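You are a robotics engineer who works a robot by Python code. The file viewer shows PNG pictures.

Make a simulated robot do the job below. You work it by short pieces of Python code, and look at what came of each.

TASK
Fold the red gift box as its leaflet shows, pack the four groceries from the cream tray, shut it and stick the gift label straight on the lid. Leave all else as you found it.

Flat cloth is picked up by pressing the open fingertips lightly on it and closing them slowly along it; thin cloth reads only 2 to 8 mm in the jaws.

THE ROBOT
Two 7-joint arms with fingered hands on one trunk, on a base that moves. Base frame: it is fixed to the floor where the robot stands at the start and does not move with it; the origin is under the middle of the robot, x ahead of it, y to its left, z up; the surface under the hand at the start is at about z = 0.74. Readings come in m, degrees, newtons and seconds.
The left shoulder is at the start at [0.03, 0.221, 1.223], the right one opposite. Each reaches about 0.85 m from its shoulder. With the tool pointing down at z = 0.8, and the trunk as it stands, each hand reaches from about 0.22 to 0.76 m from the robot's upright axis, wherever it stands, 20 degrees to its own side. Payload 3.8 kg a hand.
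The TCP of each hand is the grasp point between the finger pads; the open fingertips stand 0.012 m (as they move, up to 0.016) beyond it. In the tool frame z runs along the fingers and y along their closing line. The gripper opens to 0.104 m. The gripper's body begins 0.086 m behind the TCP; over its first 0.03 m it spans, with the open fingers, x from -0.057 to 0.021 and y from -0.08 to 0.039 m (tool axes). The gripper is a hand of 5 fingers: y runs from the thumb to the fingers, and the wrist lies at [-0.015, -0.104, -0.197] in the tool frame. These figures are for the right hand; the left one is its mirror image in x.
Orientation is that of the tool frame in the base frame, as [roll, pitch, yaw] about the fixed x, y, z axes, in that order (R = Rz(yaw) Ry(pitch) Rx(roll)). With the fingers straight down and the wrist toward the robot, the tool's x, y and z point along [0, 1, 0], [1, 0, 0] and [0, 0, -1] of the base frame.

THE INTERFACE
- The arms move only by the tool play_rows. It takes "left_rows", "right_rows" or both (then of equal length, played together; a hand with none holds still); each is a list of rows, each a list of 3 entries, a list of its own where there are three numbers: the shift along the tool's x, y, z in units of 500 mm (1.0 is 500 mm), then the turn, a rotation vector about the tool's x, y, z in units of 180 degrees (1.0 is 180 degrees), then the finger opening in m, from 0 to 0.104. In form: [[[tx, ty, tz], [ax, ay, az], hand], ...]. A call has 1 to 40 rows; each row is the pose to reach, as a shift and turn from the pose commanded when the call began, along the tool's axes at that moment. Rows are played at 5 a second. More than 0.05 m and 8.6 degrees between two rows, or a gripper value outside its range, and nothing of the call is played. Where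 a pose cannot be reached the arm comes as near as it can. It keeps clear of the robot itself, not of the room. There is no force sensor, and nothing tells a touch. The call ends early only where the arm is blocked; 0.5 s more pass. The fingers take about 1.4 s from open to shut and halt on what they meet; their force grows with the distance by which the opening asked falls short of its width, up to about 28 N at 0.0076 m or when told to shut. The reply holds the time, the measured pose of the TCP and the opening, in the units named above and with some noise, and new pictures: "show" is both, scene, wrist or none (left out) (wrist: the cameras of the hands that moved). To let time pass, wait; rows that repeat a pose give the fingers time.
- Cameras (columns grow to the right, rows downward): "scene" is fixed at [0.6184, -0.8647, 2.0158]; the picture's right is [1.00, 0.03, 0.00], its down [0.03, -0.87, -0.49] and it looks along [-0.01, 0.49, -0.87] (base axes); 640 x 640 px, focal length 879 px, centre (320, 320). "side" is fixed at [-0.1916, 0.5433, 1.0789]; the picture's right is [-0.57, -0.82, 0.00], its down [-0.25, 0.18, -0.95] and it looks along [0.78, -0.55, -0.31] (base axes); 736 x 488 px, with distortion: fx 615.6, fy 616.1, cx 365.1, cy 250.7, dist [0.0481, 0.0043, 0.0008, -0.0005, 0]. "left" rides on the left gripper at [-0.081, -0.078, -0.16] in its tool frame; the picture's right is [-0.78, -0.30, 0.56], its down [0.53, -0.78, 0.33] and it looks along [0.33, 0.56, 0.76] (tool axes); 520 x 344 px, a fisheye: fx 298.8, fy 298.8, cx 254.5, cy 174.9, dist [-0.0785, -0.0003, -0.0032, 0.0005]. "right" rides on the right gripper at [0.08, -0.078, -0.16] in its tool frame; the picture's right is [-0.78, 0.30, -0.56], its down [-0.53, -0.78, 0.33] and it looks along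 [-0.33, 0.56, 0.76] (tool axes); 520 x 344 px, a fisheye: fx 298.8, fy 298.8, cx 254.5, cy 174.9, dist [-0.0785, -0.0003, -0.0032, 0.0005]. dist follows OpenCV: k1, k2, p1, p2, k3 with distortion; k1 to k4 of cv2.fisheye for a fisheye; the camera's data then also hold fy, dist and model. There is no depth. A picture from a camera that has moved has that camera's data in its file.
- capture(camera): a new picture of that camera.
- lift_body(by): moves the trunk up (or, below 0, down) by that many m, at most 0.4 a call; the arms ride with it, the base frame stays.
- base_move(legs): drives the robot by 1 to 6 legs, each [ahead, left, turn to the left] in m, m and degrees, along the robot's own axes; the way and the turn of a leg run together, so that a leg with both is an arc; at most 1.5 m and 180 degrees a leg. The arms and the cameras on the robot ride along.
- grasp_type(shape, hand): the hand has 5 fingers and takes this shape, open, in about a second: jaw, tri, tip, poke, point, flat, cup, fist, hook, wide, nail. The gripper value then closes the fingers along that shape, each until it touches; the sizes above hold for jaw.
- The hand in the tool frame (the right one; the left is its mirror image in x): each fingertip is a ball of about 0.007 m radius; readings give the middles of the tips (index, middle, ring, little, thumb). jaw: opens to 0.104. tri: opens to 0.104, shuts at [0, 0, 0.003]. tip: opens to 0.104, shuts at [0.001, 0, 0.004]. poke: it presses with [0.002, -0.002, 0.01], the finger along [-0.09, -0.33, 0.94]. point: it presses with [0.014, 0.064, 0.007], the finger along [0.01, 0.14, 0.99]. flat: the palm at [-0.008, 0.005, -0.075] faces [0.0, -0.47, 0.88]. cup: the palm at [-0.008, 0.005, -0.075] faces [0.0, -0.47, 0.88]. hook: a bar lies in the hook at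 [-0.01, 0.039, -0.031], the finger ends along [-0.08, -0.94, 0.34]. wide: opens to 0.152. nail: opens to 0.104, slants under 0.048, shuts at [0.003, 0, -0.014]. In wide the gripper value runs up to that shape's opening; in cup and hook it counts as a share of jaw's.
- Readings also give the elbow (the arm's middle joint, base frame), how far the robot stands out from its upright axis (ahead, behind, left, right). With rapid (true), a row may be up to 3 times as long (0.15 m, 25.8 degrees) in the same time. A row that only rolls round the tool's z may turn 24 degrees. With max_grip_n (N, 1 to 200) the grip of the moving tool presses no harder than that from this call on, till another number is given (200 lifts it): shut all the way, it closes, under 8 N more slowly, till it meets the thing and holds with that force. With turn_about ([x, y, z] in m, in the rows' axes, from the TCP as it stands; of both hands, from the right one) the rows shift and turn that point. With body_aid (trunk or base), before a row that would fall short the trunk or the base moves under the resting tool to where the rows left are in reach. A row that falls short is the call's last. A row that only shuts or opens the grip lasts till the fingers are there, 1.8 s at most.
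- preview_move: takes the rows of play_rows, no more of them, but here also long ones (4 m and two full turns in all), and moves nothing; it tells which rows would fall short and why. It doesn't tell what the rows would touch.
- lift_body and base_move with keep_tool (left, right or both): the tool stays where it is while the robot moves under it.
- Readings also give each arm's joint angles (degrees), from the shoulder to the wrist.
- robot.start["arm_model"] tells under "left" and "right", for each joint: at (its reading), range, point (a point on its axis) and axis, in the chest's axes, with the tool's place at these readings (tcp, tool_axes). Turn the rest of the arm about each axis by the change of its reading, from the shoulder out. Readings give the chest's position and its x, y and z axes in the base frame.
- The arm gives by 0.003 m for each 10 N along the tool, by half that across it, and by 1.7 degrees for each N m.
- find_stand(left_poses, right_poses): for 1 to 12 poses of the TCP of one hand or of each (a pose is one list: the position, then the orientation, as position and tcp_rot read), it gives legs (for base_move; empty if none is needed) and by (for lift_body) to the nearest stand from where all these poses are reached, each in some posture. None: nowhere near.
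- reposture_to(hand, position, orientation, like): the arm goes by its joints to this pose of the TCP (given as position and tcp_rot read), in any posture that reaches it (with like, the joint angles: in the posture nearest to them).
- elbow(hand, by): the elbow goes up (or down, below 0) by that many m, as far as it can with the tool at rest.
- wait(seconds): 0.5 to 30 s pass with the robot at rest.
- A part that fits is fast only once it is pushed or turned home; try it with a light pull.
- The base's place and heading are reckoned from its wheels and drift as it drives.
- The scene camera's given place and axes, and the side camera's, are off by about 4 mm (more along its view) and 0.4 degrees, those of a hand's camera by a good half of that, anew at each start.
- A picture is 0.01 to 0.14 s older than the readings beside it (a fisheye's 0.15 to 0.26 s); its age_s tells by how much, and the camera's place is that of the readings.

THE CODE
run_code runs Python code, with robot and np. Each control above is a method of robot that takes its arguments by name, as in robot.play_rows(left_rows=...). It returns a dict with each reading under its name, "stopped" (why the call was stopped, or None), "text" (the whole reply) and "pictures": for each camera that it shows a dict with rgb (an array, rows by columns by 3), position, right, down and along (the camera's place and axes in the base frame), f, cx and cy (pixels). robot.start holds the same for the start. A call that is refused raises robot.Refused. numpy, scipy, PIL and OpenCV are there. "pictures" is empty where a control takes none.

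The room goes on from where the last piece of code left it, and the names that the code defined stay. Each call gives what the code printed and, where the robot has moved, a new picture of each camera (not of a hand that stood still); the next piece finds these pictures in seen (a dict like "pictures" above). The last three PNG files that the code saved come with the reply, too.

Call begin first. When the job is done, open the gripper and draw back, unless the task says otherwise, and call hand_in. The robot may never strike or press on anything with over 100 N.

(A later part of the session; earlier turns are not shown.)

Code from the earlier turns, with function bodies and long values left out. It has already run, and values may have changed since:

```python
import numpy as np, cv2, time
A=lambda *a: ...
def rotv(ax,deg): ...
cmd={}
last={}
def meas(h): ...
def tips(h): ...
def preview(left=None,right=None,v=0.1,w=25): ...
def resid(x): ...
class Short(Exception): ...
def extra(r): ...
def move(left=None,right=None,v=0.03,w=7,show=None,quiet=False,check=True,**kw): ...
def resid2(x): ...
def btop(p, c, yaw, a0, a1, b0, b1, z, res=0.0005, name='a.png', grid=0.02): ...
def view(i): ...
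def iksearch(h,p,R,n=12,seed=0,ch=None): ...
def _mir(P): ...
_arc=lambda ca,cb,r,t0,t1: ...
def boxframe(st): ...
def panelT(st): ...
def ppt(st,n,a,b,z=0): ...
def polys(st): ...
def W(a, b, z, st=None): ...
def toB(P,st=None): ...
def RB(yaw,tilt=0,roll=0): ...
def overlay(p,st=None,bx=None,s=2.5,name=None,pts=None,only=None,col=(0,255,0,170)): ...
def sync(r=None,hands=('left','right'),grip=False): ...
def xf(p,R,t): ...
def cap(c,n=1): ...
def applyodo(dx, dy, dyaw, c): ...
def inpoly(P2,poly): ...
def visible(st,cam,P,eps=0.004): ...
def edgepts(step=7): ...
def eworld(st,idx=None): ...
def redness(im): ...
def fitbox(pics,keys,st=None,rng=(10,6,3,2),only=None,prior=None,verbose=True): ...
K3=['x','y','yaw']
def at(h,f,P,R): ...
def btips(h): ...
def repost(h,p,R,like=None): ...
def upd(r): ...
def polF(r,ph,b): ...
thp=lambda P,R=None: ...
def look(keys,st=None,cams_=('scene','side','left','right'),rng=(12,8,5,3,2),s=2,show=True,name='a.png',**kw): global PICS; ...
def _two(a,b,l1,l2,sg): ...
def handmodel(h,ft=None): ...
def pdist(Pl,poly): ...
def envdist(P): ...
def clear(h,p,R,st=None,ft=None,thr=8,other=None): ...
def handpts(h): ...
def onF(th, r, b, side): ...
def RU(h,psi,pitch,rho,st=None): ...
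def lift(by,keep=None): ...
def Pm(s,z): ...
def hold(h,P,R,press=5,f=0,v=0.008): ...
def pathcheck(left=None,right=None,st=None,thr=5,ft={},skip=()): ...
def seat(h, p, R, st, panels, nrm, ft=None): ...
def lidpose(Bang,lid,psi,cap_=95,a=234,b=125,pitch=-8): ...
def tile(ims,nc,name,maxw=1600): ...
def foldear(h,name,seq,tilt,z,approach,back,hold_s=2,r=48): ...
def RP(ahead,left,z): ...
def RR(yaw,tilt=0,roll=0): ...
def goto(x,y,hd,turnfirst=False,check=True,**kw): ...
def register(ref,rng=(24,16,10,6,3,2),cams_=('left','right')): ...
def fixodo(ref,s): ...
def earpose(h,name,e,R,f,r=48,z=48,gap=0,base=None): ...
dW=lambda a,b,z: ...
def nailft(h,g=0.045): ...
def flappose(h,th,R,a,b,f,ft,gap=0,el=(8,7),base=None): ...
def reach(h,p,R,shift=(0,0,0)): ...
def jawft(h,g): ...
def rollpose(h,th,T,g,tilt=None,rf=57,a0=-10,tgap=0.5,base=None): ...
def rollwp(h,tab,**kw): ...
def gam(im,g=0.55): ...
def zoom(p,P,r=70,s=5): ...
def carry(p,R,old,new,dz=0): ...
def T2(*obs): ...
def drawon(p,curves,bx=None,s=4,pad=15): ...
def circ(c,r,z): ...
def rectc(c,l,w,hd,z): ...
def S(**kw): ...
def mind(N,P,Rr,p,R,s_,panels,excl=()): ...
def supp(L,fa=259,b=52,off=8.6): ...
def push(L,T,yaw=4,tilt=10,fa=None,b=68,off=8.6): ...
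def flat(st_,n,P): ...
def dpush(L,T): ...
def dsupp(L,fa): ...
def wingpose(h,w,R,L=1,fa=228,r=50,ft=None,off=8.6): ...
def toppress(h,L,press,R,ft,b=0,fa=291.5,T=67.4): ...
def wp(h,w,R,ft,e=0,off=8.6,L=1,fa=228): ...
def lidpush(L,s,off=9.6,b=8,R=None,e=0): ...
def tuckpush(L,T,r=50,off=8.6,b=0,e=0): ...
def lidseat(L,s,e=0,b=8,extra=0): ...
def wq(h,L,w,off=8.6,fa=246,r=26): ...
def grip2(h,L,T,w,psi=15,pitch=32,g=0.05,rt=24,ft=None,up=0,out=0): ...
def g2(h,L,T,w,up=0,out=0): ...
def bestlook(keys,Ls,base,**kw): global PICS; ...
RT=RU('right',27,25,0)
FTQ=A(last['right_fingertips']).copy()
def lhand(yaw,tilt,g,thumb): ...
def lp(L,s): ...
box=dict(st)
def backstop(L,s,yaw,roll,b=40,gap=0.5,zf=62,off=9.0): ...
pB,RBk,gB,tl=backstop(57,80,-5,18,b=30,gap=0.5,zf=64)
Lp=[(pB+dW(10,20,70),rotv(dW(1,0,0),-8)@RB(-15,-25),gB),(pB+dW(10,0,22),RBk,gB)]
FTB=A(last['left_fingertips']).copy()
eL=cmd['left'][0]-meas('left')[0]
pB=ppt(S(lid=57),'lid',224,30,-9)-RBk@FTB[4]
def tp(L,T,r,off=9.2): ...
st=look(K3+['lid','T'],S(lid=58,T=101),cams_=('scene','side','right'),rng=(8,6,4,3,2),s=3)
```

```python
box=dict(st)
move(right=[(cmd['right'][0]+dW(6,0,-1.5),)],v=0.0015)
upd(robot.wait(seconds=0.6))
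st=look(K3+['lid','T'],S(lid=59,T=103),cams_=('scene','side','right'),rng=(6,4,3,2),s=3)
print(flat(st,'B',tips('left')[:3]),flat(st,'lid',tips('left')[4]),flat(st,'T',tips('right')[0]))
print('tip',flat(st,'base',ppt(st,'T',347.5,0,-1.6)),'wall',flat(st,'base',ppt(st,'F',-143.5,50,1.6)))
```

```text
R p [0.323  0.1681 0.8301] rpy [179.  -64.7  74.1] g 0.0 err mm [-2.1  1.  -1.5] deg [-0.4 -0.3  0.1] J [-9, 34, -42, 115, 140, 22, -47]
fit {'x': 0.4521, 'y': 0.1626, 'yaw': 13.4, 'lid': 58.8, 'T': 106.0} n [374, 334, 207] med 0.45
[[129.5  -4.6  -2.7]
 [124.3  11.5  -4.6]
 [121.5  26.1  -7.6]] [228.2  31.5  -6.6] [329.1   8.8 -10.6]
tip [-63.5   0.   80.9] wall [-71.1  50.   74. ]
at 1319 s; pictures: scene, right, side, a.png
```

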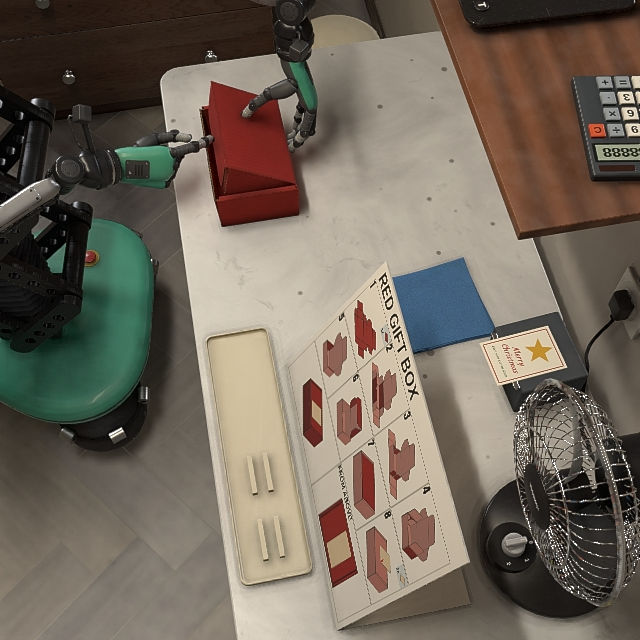

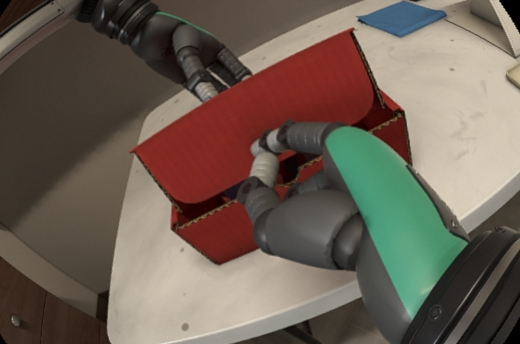

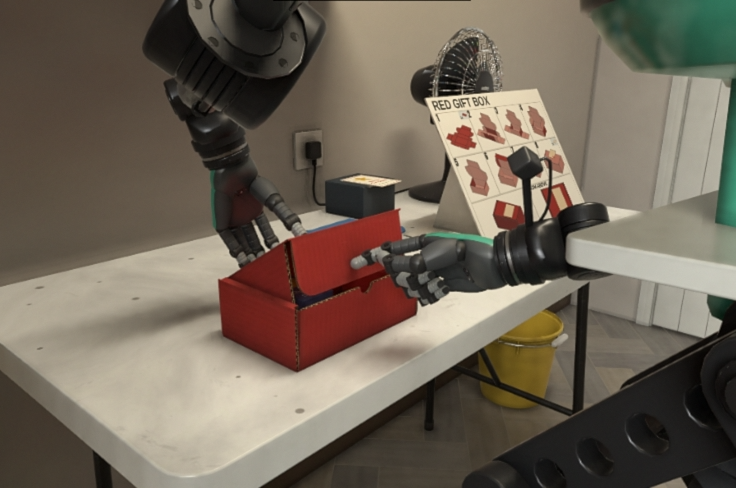

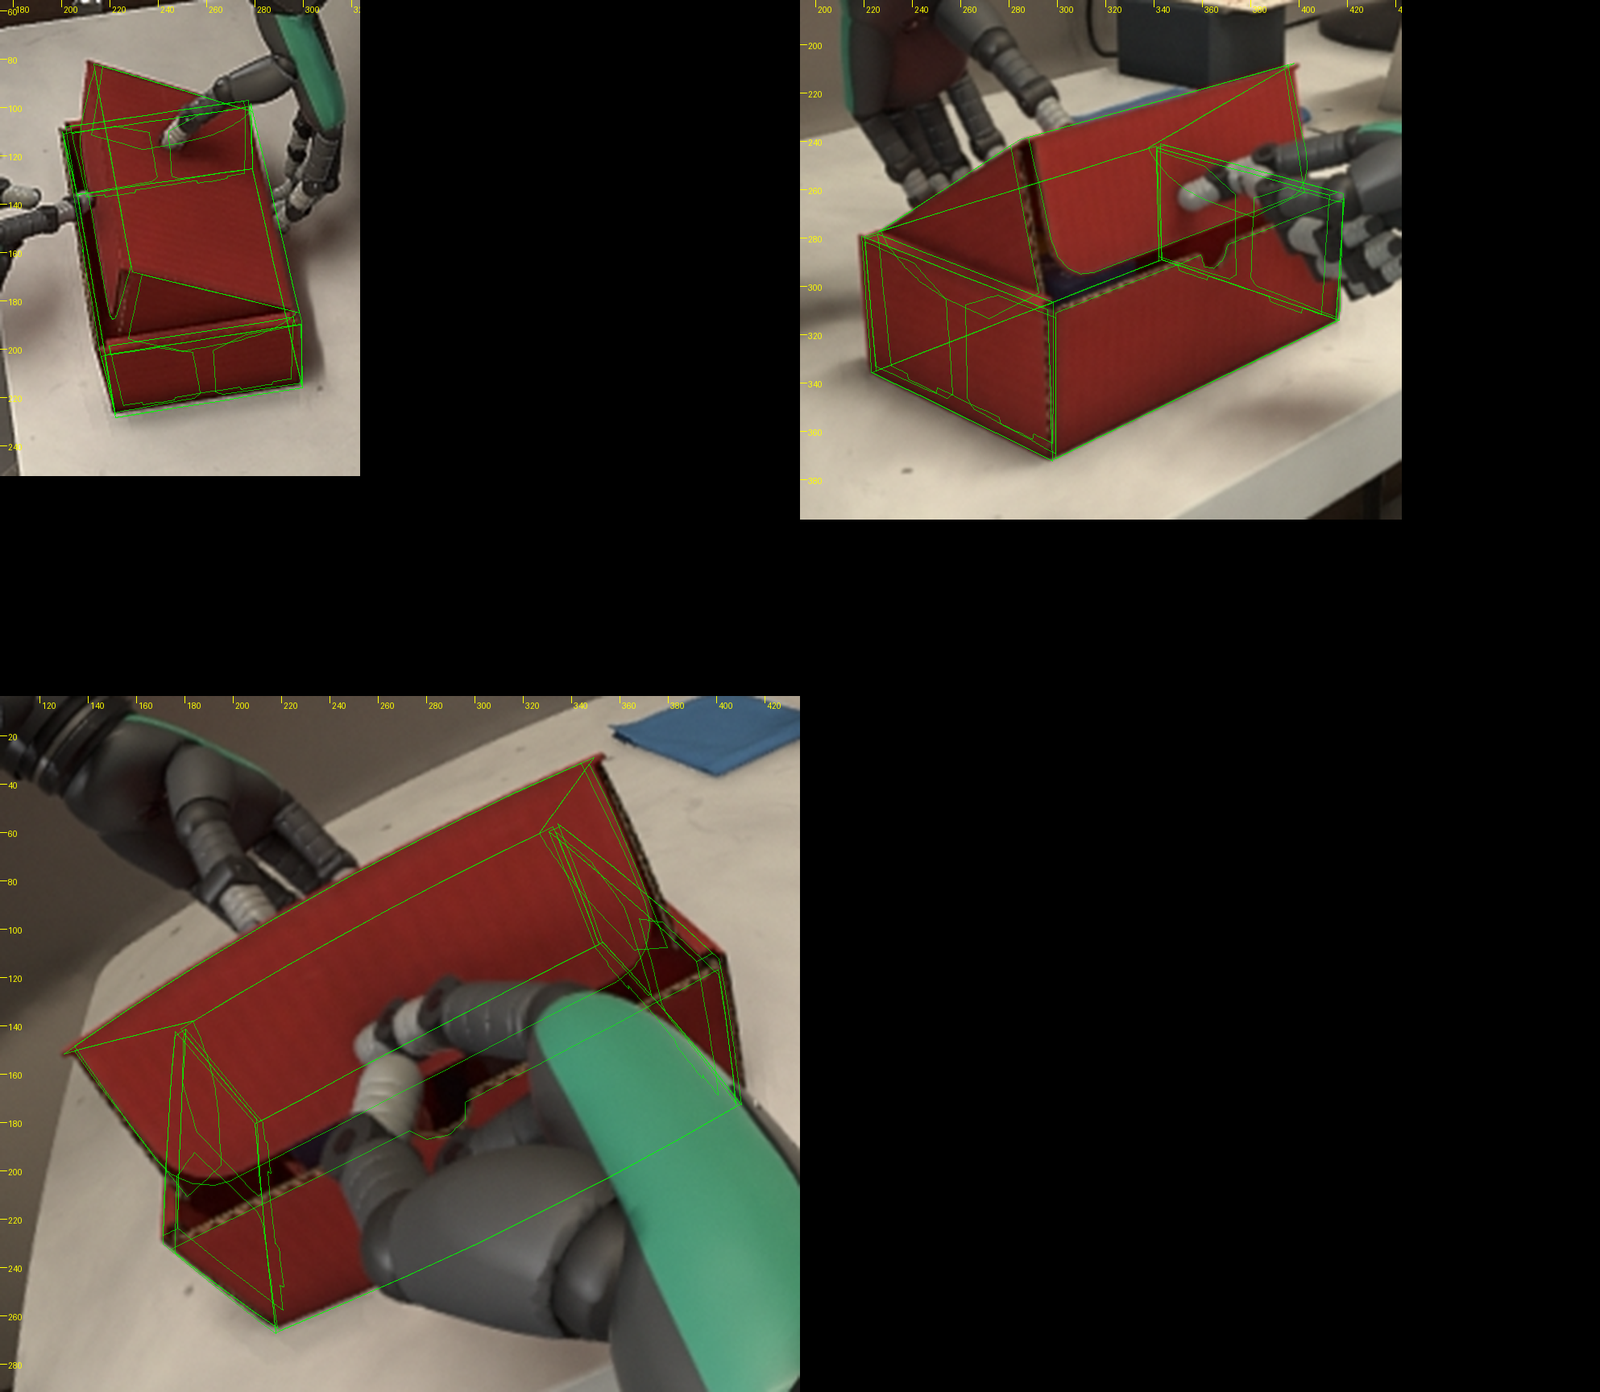

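```python
box=dict(st)
move(left=[(cmd['left'][0]+dW(0,0,-11.5),)],right=[(cmd['right'][0]+dW(-3,0,-11),)],v=0.0015)
upd(robot.wait(seconds=0.6))
st=look(K3+['lid','T'],S(lid=65.5,T=104),cams_=('scene','side','right'),rng=(6,4,3,2),s=3)
print(flat(st,'B',tips('left')[:3]),flat(st,'lid',tips('left')[4]),flat(st,'T',tips('right')[0]))
print('tip',flat(st,'base',ppt(st,'T',347.5,0,-1.6)),'wall',flat(st,'base',ppt(st,'F',-143.5,50,1.6)))
```

```text
L p [0.4876 0.1878 0.8258] rpy [-137.1   18.2   97.1] g 0.0885 err mm [-0.8  1.9  1.2] deg [-0.3 -0.1 -0.2] J [62, 0, -45, 32, 56, -81, 22]
R p [0.3215 0.1665 0.8193] rpy [179.4 -64.7  73.6] g 0.0963 err mm [-0.7  0.1 -1.3] deg [-0.4 -0.2 -0. ] J [-11, 32, -40, 113, 138, 20, -47]
fit {'x': 0.4522, 'y': 0.1628, 'yaw': 13.1, 'lid': 64.1, 'T': 103.9} n [373, 305, 200] med 0.47
[[119.1  -4.5  -1.9]
 [113.9  11.6  -3.8]
 [111.   26.2  -6.7]] [223.4  29.9  -4.1] [328.7   6.9  -9.8]
tip [-66.  -0.  69.] wall [-71.1  50.   74. ]
at 1322 s; pictures: scene, right, left, side, a.png
```

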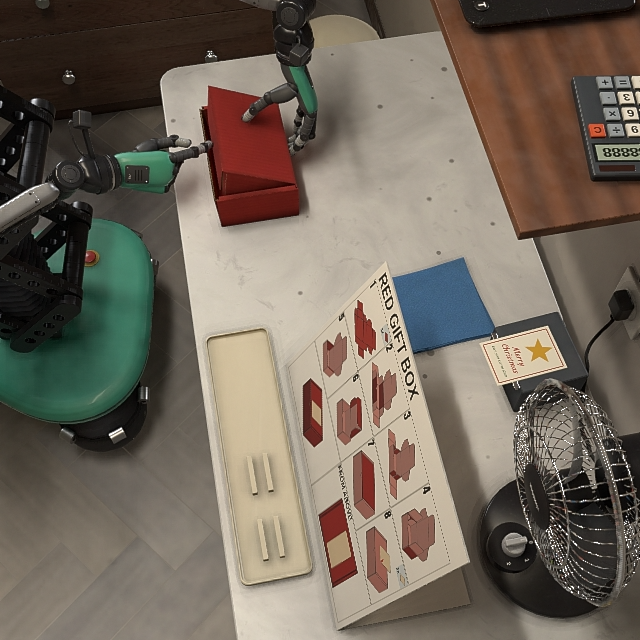

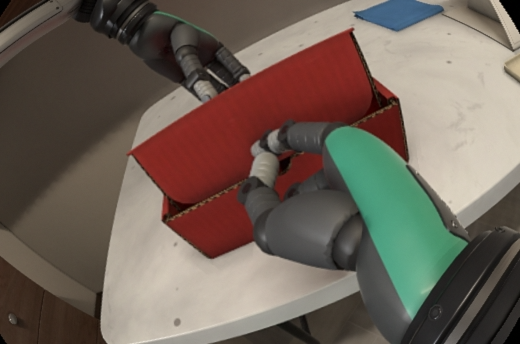

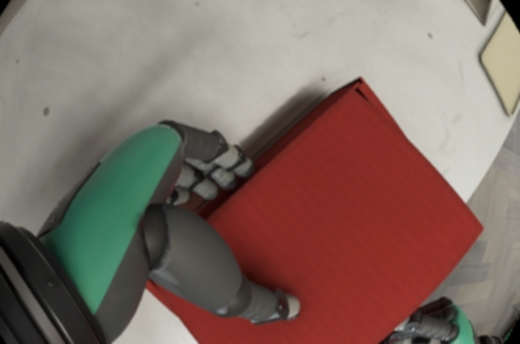

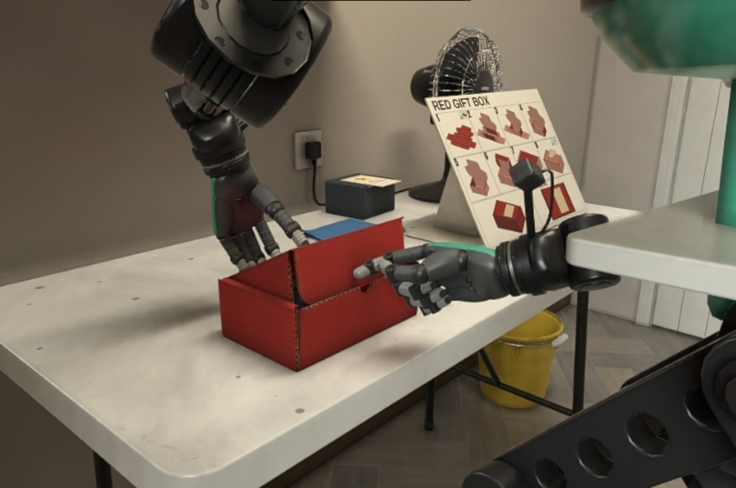

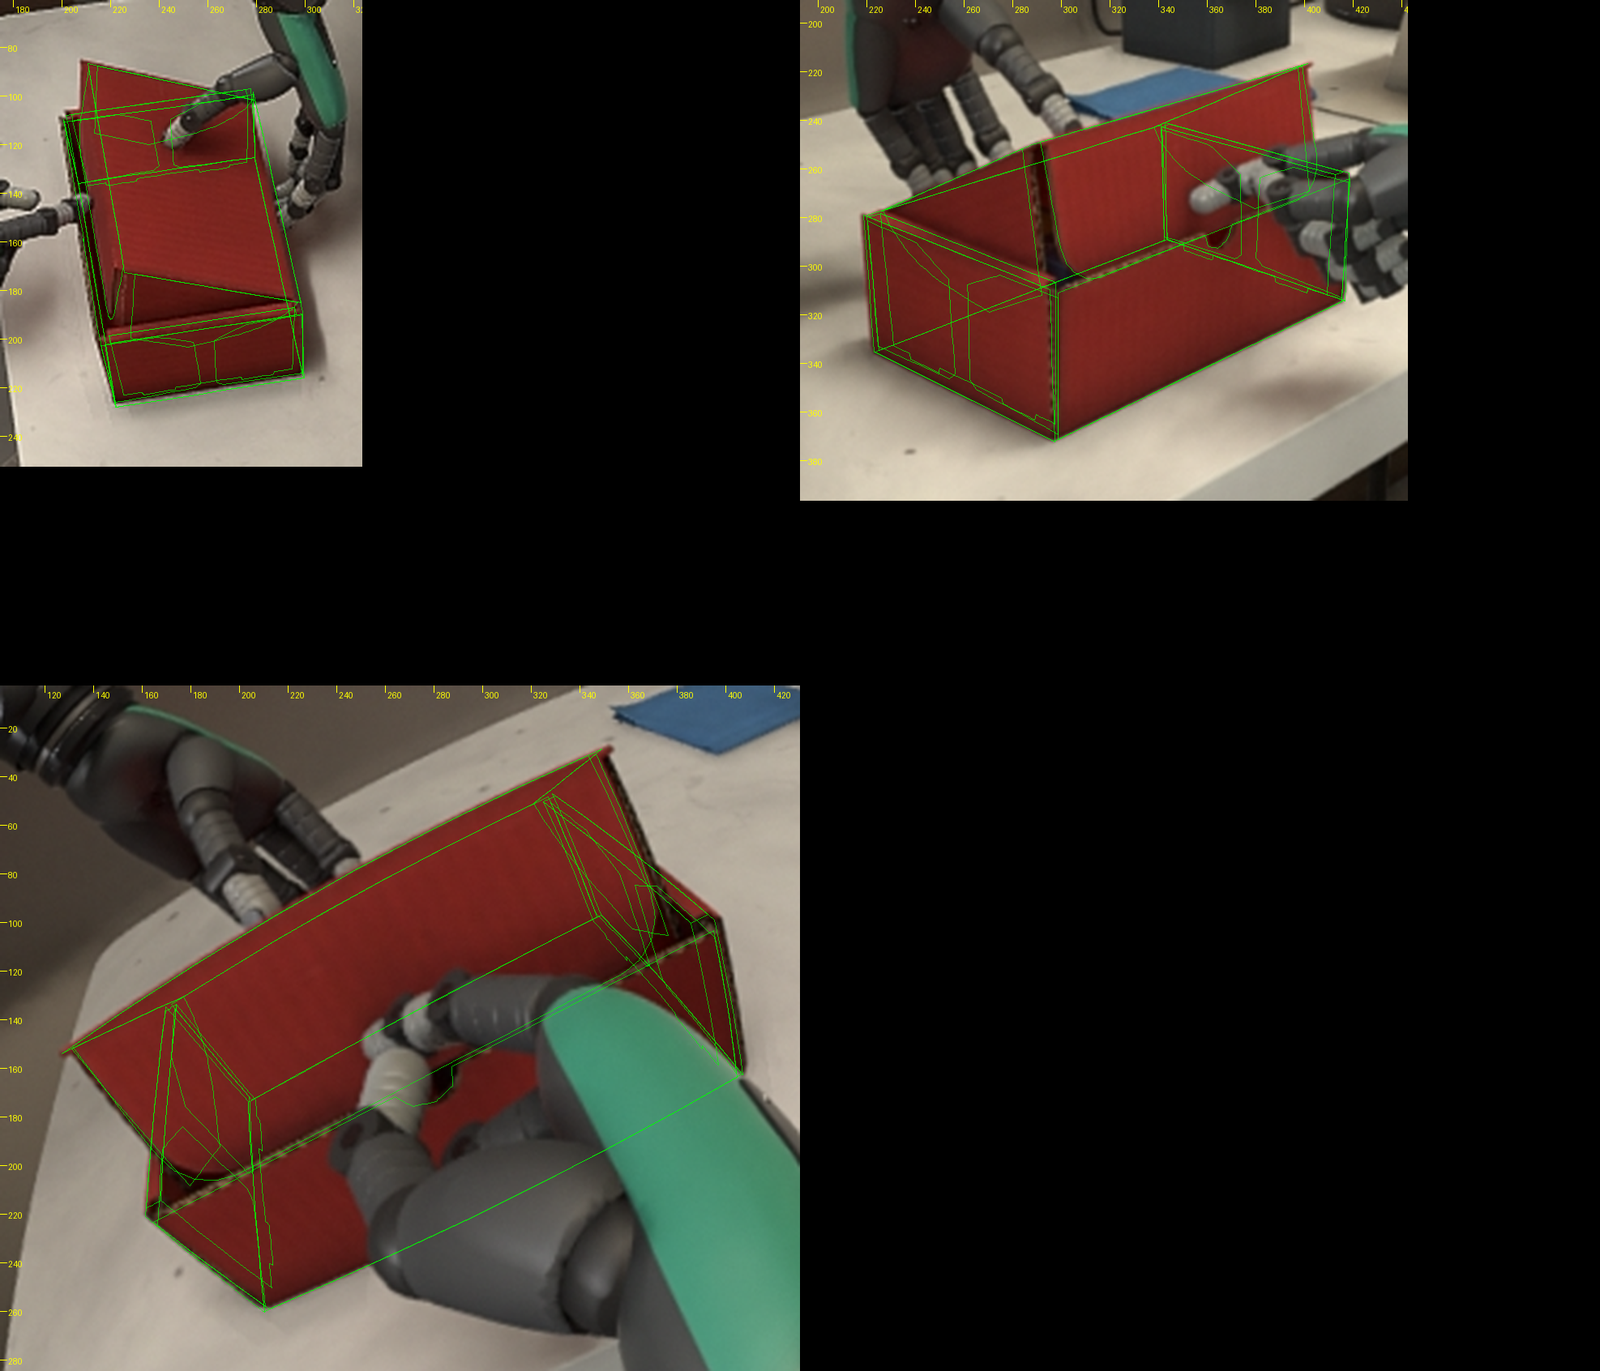

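```python
box=dict(st)
move(left=[(cmd['left'][0]+dW(0,0,-9),)],right=[(cmd['right'][0]+dW(-2.5,0,-1),)],v=0.0015)
move(right=[(cmd['right'][0]+dW(-10,0,3),)],v=0.002)
move(right=[(cmd['right'][0]+dW(-15,-50,30),)],v=0.015)
upd(robot.wait(seconds=0.6))
st=look(K3+['lid','T'],S(lid=70,T=99),cams_=('scene','side','right'),rng=(6,4,3,2),s=3)
print(flat(st,'B',tips('left')[:3]),flat(st,'lid',tips('left')[4]))
print('tip',flat(st,'base',ppt(st,'T',347.5,0,-1.6)),'wall',flat(st,'base',ppt(st,'F',-143.5,50,1.6)))
```

```text
L p [0.4882 0.1865 0.8194] rpy [-137.1   18.3   97.3] g 0.088 err mm [-0.2  0.6  3.8] deg [-0.4 -0.1 -0. ] J [63, -1, -45, 28, 56, -80, 20]
R p [0.3204 0.1669 0.8191] rpy [179.5 -64.8  73.5] g 0.0963 err mm [ 0.7  1.  -0.5] deg [-0.3 -0.1 -0. ] J [-12, 32, -40, 113, 138, 20, -47]
R p [0.311  0.1643 0.8206] rpy [179.3 -64.8  73.7] g 0.0963 err mm [ 1.   0.7 -2. ] deg [-0.3 -0.2  0. ] J [-14, 32, -40, 115, 136, 20, -46]
R p [0.3068 0.1122 0.8515] rpy [179.4 -64.6  73.6] g 0.0963 err mm [ 0.   0.7 -1.1] deg [-0.5 -0.1 -0. ] J [-18, 44, -34, 124, 140, 20, -42]
fit {'x': 0.4516, 'y': 0.1631, 'yaw': 12.9, 'lid': 69.2, 'T': 94.6} n [295, 403, 211] med 0.48
[[112.8  -5.6  -2.2]
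 [106.7  11.   -5.6]
 [103.8  25.7  -8.3]] [218.7  29.4  -5.6]
tip [-75.8  -0.   59.5] wall [-71.1  50.   74. ]
at 1328 s; pictures: scene, right, left, side, a.png
```

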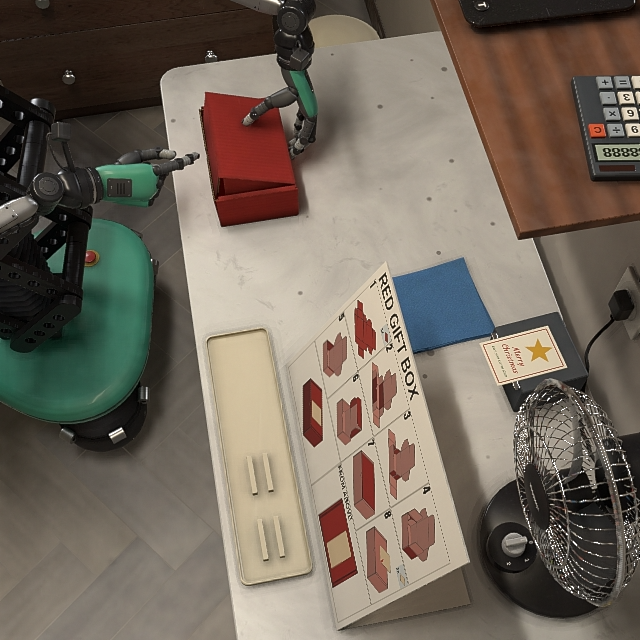

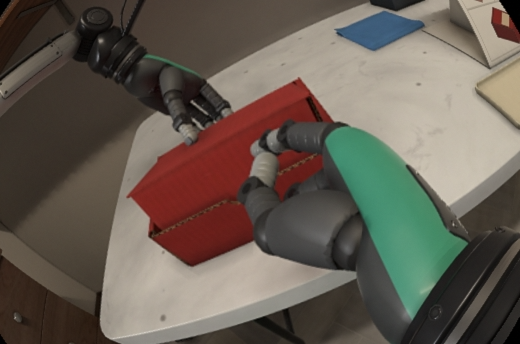

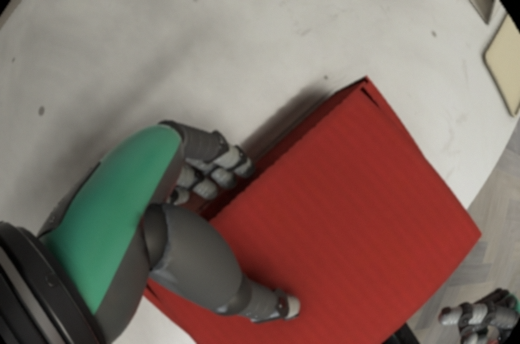

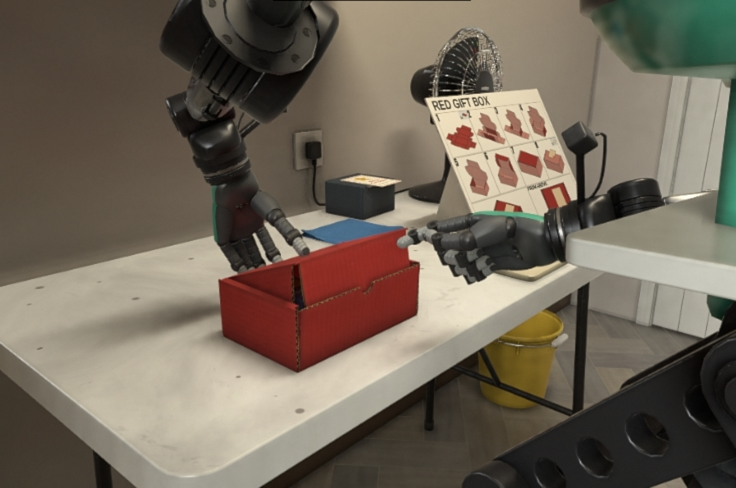

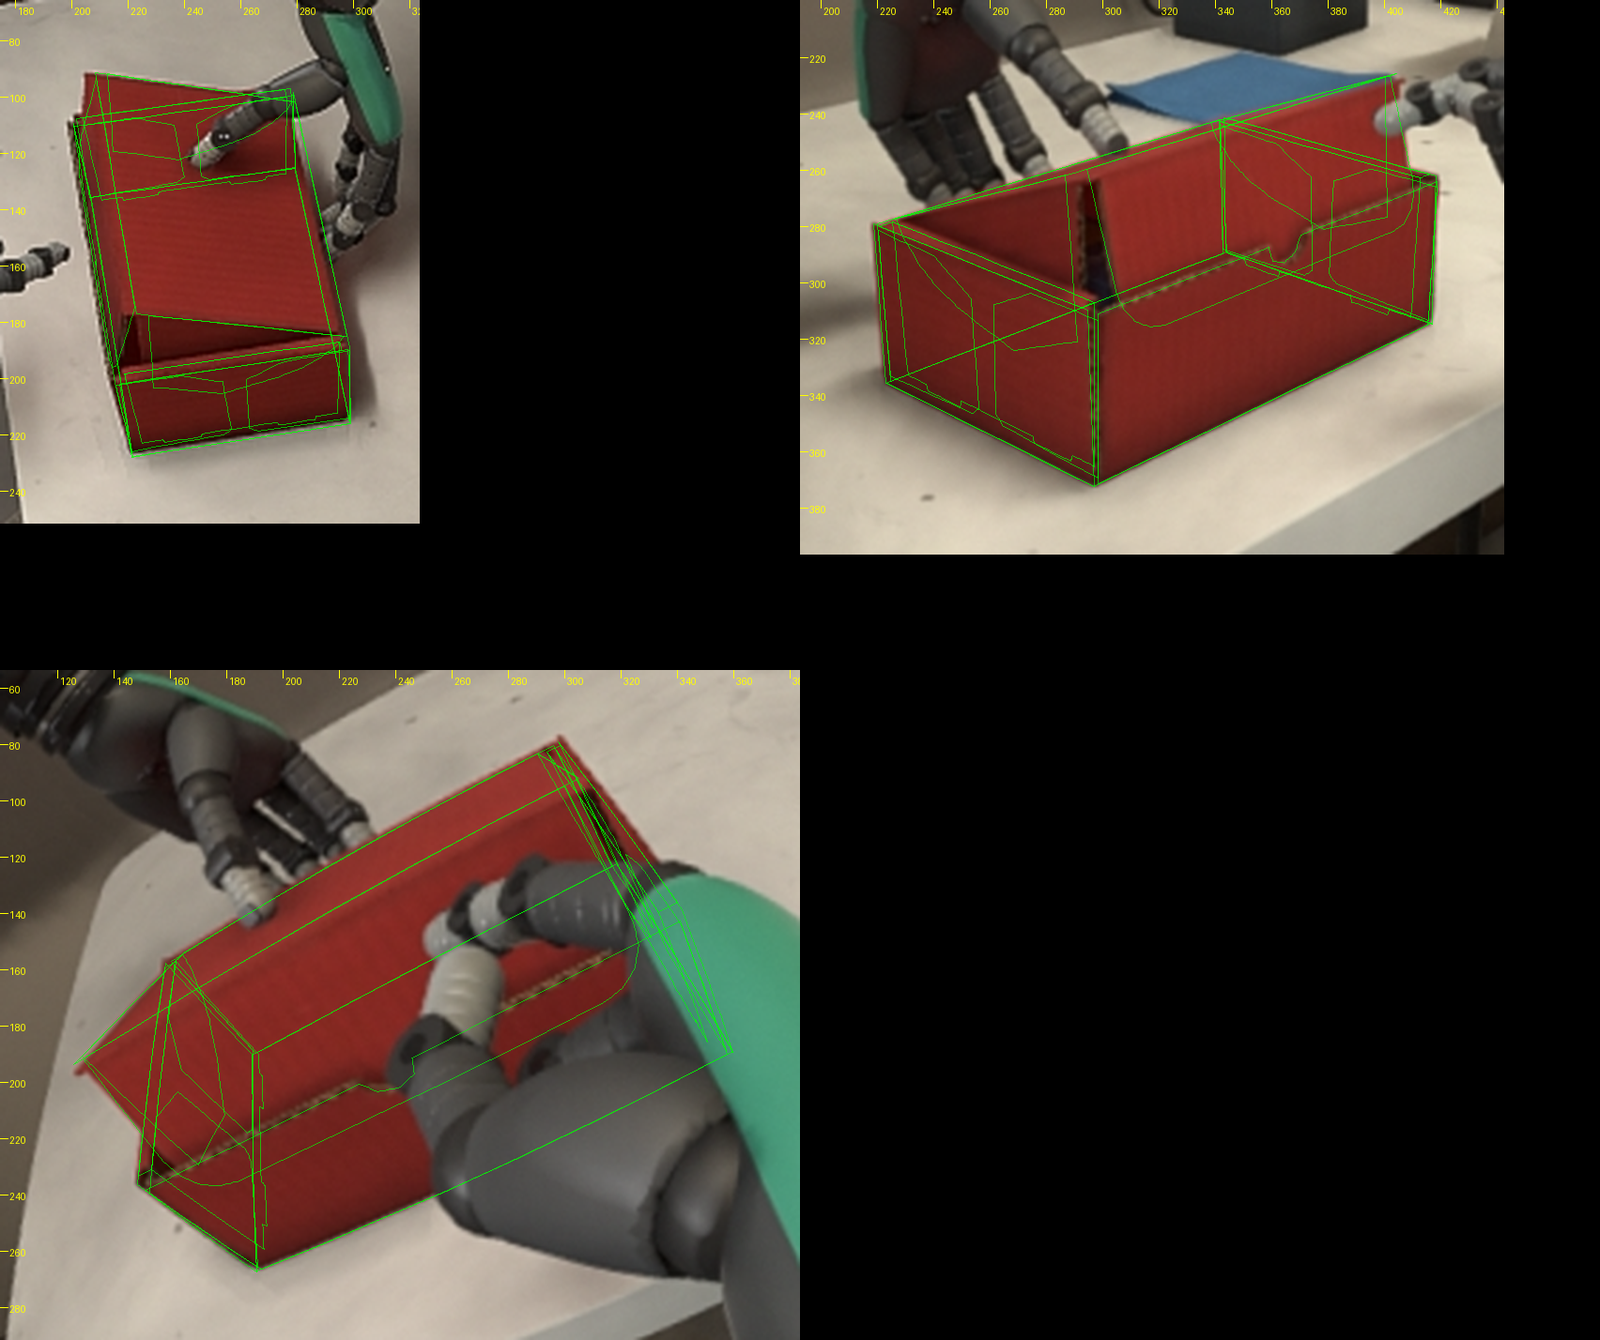

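```python
box=dict(st); box['T']=99
RT2=RU('right',20,45,0)
def rl(L,off=8.6,s=116,b=-5): return (ppt(S(lid=L),'lid',144+s,b,-off)-RT2@FTQ[0],RT2)
Rp=[(cmd['right'][0]+dW(0,0,45),RU('right',24,35,0)),rl(69,off=35),rl(69,off=14)]
pathcheck(right=Rp,ft={'right':FTQ},thr=12); print(clear('right',*rl(91),S(lid=91,T=88),FTQ,thr=15),reach('right',*rl(91)))
move(right=Rp,v=0.015)
move(right=[rl(69),rl(72)],v=0.003)
move(left=[(cmd['left'][0]+dW(12,0,8),)],v=0.004)
move(left=[(cmd['left'][0]+dW(5,20,60),),(W(0,170,230),RB(-40,0),0.06),(W(-70,210,220),RB(-50,10))])
move(right=[rl(L) for L in (75,78,82)],v=0.003)
upd(robot.wait(seconds=0.6))
st=look(K3+['lid'],S(lid=81,T=93),rng=(6,4,3,2),s=2.5)
print(flat(st,'lid',tips('right')[0]))
```

```text
check right {'lid': (6, 'indextip+6,middle1+11', '19/19'), 'T': (11, 'middle1+11', '19/19')}
F:middle1+10,ring1+10,middle2+11 | lid:indextip+0,index2+10 | T:indextip+12 ([56, 51, -104, 117, 162, 42, -33], 0.0001)
Traceback (most recent call last):
  File "code208", line 7, in <module>
    move(right=Rp,v=0.015)
    ~~~~^^^^^^^^^^^^^^^^^^
  File "code15", line 16, in move
    raise Short('rows %d-%d of %d: '%(i,j,n)+pv['text'])
Short: rows 0-10 of 10: right hand would fall short: row 8, 9, 10 (row 8: joint 3, 5 at its end (1 is at the shoulder); short by 0.013 m and 2.0 degrees; another posture of the arm reaches the last pose; with body_aid the robot looks for a place from which the rows are in reach)
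right fingertips at the last pose, as now bent (base frame): [[0.421, 0.157, 0.872], [0.345, 0.108, 0.897], [0.341, 0.094, 0.889], [0.339, 0.083, 0.884], [0.388, 0.144, 0.894]]
at 1328 s; pictures: scene, side
```

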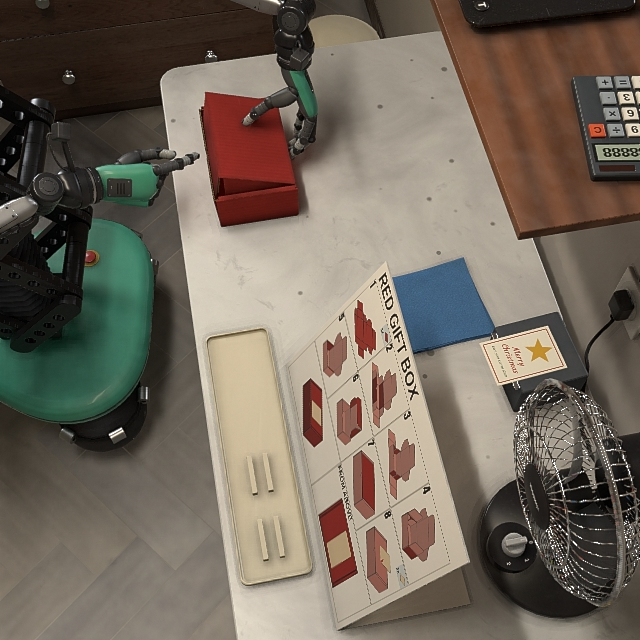

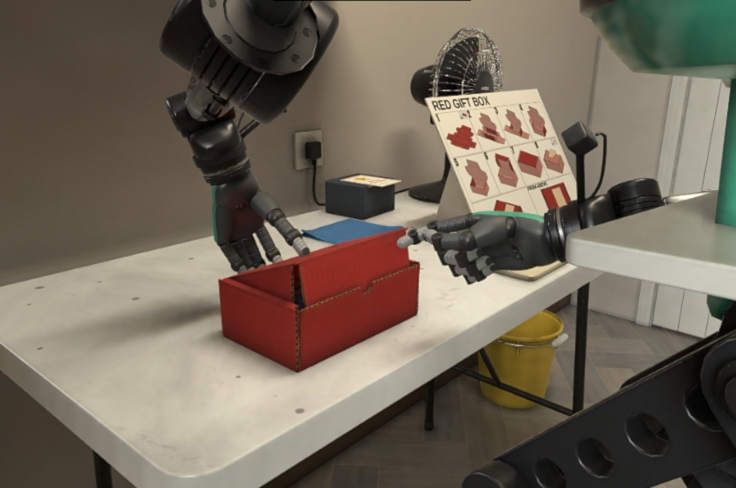

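```python
RT2=RU('right',30,27,-12)
def rl(L,off=8.6,s=120,b=-5): return (ppt(S(lid=L),'lid',144+s,b,-off)-RT2@FTQ[0],RT2)
Rp=[(cmd['right'][0]+dW(0,0,40),RT),rl(69,off=30),rl(69,off=14)]
pathcheck(right=Rp,ft={'right':FTQ},thr=12); print(clear('right',*rl(91),S(lid=91,T=88),FTQ,thr=15),reach('right',*rl(91)))
print(preview(right=Rp+[rl(91)])['text'])
move(right=Rp,v=0.015)
move(right=[rl(69),rl(72)],v=0.003)
move(left=[(cmd['left'][0]+dW(12,0,8),)],v=0.004)
move(left=[(cmd['left'][0]+dW(5,20,60),),(W(0,170,230),RB(-40,0),0.06),(W(-70,210,220),RB(-50,10))])
move(right=[rl(L) for L in (75,78,82)],v=0.003)
upd(robot.wait(seconds=0.6))
st=look(K3+['lid'],S(lid=81,T=93),rng=(6,4,3,2),s=2.5)
print(flat(st,'lid',tips('right')[0]))
```

```text
check right {'lid': (6, 'indextip+6,index2+9,middle1+12', '17/17'), 'T': (8, 'ring1+8,ring2+9,middle1+10', '15/17')}
F:middle1+6,middle2+7,ring1+12 | lid:indextip+0,index2+6,index1+14 | T:index2+8,indextip+8,index1+14 ([-12, 26, -32, 105, 124, 5, -46], 0.0001)
every row is in reach
right fingertips at the last pose, as now bent (base frame): [[0.404, 0.152, 0.825], [0.324, 0.105, 0.818], [0.32, 0.094, 0.806], [0.32, 0.085, 0.798], [0.366, 0.137, 0.835]]
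R p [0.3617 0.1566 0.8508] rpy [158.  -60.6  97.7] g 0.0963 err mm [ 1.3 -0.1 -0.8] deg [-0.1  0.1 -0.1] J [-4, 36, -41, 113, 140, 16, -52]
R p [0.3571 0.1573 0.8407] rpy [157.9 -60.5  97.8] g 0.0 err mm [ 1.3  1.6 -0.2] deg [-0.1  0.  -0. ] J [-6, 34, -39, 112, 137, 14, -51]
L p [0.4986 0.1913 0.824 ] rpy [-137.    18.1   97.3] g 0.0879 err mm [-1.5  2.7  0.4] deg [-0.2  0.  -0. ] J [69, -6, -44, 13, 57, -77, 14]
L p [0.335  0.3545 0.9607] rpy [169.5  -0.1  52.8] g 0.0613 err mm [-1.5  2.3  0.2] deg [-0.2 -0.5 -0. ] J [21, 84, -34, 134, 66, -35, 11]
R p [0.3499 0.1552 0.8204] rpy [157.5 -60.5  98.3] g 0.0 err mm [ 0.5  1.  -0.6] deg [-0.1 -0.2  0.1] J [-10, 30, -35, 108, 132, 10, -50]
fit {'x': 0.4498, 'y': 0.1636, 'yaw': 12.6, 'lid': 80.7} n [395, 367, 338, 262] med 0.49
[261.4  -4.5  -5.6]
at 1339 s; pictures: scene, right, left, side, a.png
```

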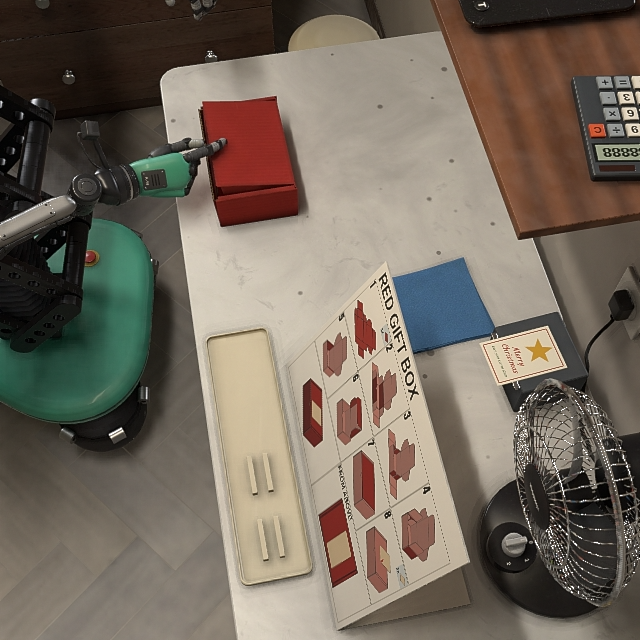

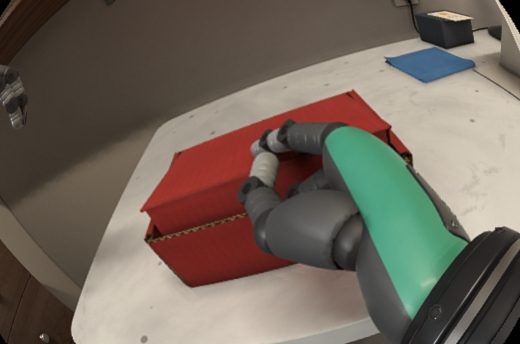

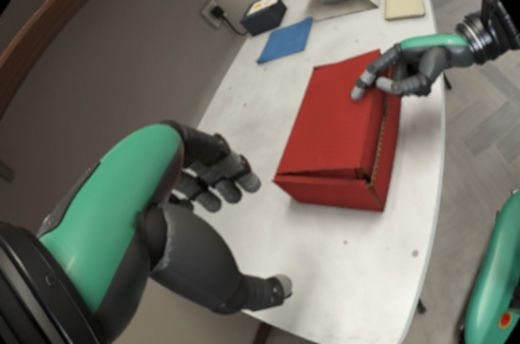

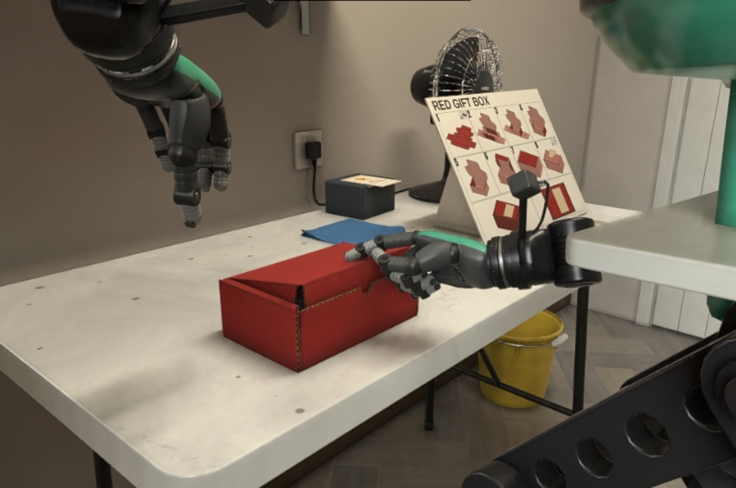

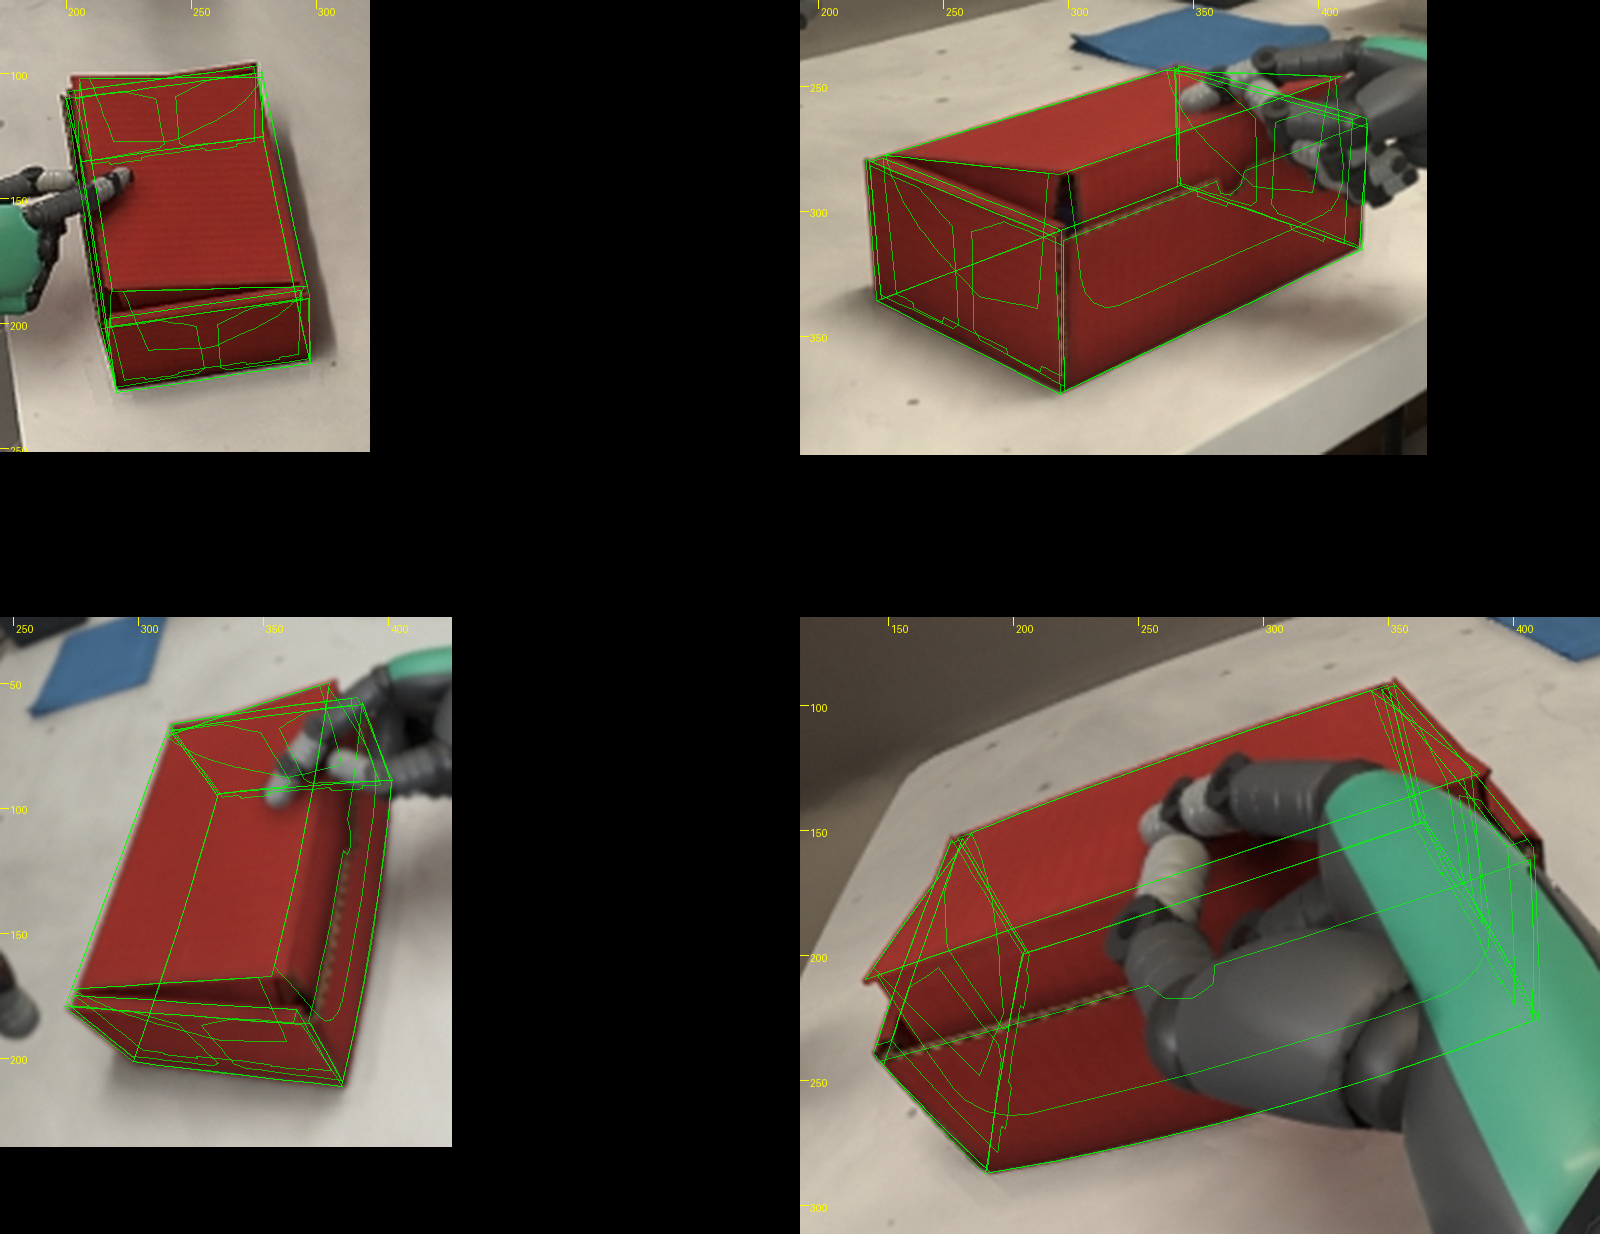

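```python
box=dict(st)
move(right=[rl(L,s=119) for L in (85,88,91)],v=0.0025)
print(np.round(toB(tips('right')[0]),1))
move(right=[rl(93,s=119)],v=0.0015)
upd(robot.wait(seconds=0.8))
print(np.round(toB(tips('right')[0]),1))
st=look(K3+['lid'],S(lid=91,T=88),rng=(5,4,3,2),s=2.5)
print(flat(st,'lid',tips('right')[0]))
```

```text
R p [0.346  0.1561 0.8015] rpy [157.5 -60.5  98.3] g 0.0 err mm [ 0.4  1.6 -0.8] deg [-0.1 -0.2  0.1] J [-12, 26, -32, 105, 127, 5, -50]
[-46.4  -2.8  85.6]
R p [0.3456 0.1551 0.7967] rpy [157.5 -60.5  98.4] g 0.0957 err mm [ 0.2  0.7 -1.5] deg [-0.1 -0.2  0.2] J [-13, 24, -31, 104, 126, 4, -50]
[-47.5  -4.2  79.8]
fit {'x': 0.4495, 'y': 0.1634, 'yaw': 12.8, 'lid': 91.9} n [454, 351, 402, 319] med 0.50
[262.2  -4.   -5.2]
at 1343 s; pictures: scene, right, side, a.png
```

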